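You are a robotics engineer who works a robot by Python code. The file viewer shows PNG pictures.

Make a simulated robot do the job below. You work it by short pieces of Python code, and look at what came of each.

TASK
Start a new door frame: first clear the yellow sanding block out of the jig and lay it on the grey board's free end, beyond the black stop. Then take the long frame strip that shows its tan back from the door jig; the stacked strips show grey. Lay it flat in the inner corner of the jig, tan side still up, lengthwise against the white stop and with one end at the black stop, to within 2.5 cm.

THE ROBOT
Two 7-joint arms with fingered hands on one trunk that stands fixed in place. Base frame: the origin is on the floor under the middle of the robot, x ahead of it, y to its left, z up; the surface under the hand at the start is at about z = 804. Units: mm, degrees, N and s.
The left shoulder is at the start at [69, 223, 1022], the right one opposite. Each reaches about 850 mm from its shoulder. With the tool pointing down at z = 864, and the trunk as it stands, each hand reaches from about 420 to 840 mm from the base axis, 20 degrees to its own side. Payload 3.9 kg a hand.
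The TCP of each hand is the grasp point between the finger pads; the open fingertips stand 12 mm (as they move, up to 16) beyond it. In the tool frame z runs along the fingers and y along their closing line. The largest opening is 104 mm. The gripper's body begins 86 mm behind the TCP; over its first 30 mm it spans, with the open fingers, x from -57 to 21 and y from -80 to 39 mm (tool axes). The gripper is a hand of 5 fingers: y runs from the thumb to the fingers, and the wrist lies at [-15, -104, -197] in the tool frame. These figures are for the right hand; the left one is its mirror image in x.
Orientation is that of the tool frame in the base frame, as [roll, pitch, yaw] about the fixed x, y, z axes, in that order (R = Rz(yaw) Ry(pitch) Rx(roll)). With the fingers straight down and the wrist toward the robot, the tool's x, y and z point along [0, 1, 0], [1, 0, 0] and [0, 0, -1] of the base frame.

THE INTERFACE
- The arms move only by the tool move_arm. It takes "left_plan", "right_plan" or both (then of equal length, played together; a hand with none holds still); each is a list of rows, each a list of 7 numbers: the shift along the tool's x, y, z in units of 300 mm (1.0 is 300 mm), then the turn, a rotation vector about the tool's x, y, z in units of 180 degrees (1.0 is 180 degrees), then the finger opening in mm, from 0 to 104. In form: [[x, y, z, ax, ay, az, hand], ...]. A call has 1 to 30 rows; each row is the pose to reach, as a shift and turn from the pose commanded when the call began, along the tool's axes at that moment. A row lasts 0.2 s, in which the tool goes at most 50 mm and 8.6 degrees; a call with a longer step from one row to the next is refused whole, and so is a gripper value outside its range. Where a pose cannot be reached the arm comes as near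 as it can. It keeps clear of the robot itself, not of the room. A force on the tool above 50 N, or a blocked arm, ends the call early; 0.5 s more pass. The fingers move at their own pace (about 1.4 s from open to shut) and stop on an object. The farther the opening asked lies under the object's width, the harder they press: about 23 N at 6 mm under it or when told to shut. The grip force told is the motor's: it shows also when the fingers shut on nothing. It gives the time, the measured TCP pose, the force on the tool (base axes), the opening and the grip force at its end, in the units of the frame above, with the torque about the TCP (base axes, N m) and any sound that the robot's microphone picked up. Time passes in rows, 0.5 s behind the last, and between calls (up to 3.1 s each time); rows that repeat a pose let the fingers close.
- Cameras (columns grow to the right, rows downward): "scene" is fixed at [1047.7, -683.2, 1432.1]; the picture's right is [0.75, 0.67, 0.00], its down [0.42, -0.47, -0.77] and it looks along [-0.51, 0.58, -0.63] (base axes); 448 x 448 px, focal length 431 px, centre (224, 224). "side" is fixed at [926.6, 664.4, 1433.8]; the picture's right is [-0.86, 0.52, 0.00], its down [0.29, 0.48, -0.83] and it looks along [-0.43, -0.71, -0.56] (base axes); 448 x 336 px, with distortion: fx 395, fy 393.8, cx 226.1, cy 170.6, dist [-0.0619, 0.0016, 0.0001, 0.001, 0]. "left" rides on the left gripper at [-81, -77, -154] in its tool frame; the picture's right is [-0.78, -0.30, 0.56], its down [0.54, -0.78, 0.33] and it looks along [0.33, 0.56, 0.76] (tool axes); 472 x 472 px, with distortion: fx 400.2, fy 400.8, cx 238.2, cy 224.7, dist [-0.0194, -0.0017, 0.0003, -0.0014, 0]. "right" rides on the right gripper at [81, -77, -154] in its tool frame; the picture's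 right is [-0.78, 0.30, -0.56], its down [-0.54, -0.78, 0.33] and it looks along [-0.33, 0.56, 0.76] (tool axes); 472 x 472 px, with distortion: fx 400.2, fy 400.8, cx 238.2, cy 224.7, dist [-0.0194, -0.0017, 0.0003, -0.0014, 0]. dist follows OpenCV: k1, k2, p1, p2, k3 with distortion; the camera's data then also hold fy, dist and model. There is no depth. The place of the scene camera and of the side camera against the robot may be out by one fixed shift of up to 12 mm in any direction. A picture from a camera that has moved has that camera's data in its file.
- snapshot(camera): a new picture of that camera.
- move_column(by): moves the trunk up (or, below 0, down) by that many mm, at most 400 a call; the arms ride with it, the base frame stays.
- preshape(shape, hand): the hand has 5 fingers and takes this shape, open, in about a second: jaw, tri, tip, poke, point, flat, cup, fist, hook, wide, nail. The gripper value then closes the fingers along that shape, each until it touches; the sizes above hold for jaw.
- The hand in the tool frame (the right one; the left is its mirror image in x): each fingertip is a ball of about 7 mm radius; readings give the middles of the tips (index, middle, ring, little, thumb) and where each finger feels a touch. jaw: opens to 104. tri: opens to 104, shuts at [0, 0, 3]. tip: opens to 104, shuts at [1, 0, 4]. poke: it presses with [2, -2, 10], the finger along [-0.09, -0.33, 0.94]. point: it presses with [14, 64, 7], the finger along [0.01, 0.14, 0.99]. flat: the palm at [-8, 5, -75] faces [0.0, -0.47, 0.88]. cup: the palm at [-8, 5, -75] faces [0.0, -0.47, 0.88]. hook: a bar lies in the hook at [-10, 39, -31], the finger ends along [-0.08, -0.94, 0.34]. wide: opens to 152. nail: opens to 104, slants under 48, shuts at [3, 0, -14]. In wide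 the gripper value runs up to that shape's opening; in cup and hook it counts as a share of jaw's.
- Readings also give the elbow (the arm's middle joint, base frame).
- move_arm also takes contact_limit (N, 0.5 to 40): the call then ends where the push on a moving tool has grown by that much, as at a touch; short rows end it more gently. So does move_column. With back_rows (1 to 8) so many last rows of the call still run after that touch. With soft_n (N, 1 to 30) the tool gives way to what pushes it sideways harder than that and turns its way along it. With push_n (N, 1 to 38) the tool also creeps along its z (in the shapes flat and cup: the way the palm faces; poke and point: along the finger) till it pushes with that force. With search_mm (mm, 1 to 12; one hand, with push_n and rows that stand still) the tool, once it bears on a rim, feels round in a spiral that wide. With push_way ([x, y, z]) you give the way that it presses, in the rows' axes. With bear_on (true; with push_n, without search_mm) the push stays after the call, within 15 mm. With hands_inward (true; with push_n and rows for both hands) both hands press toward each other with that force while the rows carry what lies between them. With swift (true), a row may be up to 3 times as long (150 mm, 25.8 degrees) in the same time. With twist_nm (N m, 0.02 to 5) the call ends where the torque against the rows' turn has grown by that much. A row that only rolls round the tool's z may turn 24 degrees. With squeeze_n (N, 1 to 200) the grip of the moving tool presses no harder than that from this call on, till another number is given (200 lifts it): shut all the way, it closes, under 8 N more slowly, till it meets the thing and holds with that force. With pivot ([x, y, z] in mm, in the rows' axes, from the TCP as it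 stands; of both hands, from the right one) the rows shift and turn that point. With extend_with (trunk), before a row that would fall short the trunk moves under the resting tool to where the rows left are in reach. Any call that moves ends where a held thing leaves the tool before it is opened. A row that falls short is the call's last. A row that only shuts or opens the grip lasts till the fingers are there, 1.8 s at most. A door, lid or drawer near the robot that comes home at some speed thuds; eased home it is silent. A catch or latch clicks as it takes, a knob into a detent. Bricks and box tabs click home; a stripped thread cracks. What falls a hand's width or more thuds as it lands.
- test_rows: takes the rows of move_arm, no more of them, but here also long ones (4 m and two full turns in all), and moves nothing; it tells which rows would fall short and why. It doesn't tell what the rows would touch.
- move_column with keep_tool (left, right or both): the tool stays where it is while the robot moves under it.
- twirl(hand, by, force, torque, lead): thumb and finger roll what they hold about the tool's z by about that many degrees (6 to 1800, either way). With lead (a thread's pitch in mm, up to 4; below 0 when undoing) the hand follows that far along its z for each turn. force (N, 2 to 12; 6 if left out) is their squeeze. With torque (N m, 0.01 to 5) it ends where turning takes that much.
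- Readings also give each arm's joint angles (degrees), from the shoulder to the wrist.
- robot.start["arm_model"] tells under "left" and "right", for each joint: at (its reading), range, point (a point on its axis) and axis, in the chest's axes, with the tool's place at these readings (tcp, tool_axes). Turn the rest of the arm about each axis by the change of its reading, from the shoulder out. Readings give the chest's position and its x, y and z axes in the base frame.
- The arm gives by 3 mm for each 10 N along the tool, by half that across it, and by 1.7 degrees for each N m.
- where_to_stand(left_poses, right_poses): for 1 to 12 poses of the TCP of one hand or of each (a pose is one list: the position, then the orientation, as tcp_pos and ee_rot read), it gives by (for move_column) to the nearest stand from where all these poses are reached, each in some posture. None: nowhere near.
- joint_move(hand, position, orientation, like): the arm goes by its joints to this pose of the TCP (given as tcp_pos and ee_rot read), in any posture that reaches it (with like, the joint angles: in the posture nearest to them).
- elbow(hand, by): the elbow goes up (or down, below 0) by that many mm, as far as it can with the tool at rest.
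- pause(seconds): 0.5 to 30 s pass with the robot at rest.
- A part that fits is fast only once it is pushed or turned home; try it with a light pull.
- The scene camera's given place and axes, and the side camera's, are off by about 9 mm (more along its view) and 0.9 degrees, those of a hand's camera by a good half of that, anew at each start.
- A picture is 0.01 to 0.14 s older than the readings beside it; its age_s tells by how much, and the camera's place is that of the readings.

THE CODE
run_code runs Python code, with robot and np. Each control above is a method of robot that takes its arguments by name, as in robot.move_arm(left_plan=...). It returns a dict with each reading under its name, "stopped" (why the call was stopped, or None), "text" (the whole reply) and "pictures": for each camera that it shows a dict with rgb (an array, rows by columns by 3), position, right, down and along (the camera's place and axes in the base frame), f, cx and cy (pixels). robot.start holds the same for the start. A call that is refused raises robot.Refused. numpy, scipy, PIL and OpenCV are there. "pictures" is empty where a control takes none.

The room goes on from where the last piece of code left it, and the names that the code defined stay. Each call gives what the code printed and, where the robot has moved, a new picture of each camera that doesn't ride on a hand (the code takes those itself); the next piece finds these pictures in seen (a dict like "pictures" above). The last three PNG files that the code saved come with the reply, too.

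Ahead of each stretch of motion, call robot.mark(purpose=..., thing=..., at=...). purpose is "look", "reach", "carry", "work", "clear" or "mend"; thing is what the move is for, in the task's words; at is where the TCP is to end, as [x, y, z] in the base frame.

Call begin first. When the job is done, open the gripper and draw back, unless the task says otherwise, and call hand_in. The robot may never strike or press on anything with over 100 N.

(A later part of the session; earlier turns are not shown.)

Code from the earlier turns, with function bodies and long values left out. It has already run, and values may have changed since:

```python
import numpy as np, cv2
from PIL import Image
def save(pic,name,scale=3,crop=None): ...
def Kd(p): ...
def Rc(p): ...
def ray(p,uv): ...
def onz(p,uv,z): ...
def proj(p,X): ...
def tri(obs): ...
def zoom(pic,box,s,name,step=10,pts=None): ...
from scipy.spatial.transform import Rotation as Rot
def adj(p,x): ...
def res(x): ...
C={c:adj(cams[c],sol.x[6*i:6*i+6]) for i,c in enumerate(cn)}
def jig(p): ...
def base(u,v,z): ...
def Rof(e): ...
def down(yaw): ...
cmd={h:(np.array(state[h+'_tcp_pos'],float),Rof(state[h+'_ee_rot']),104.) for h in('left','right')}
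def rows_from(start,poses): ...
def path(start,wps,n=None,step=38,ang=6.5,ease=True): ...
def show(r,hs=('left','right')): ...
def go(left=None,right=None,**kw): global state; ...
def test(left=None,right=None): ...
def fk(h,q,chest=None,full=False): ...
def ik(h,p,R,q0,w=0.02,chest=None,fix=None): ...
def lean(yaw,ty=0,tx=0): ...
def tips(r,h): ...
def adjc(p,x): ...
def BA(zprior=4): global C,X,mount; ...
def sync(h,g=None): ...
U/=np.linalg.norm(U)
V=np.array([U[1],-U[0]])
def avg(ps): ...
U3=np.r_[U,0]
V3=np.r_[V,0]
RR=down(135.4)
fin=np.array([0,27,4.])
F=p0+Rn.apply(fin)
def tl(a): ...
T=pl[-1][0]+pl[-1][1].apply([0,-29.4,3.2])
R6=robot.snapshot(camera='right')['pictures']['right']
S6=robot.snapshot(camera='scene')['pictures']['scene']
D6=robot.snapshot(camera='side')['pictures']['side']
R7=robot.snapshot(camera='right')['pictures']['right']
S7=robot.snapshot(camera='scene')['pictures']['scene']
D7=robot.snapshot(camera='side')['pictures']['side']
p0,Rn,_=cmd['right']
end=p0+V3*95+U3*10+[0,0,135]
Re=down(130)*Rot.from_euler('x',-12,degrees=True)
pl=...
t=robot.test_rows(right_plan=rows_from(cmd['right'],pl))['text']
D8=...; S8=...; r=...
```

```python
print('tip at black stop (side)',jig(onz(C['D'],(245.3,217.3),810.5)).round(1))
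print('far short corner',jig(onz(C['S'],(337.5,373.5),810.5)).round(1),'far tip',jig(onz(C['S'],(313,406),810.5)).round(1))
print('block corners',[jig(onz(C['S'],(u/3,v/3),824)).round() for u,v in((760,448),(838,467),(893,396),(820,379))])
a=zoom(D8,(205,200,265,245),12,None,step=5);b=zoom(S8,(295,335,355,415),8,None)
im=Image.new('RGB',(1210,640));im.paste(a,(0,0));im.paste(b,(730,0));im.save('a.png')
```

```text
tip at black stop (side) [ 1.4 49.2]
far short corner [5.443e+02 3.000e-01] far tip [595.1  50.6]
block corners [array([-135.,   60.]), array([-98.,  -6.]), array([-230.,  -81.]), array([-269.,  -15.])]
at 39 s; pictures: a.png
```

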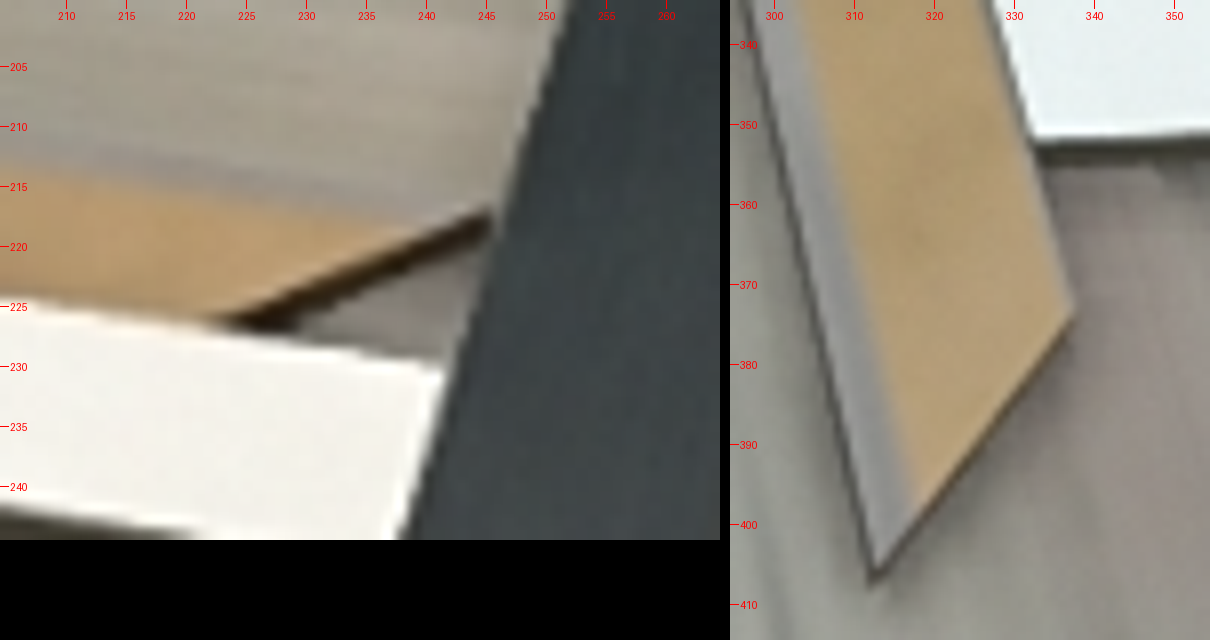

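Request:
hand_in()

```text
Handed in.
```

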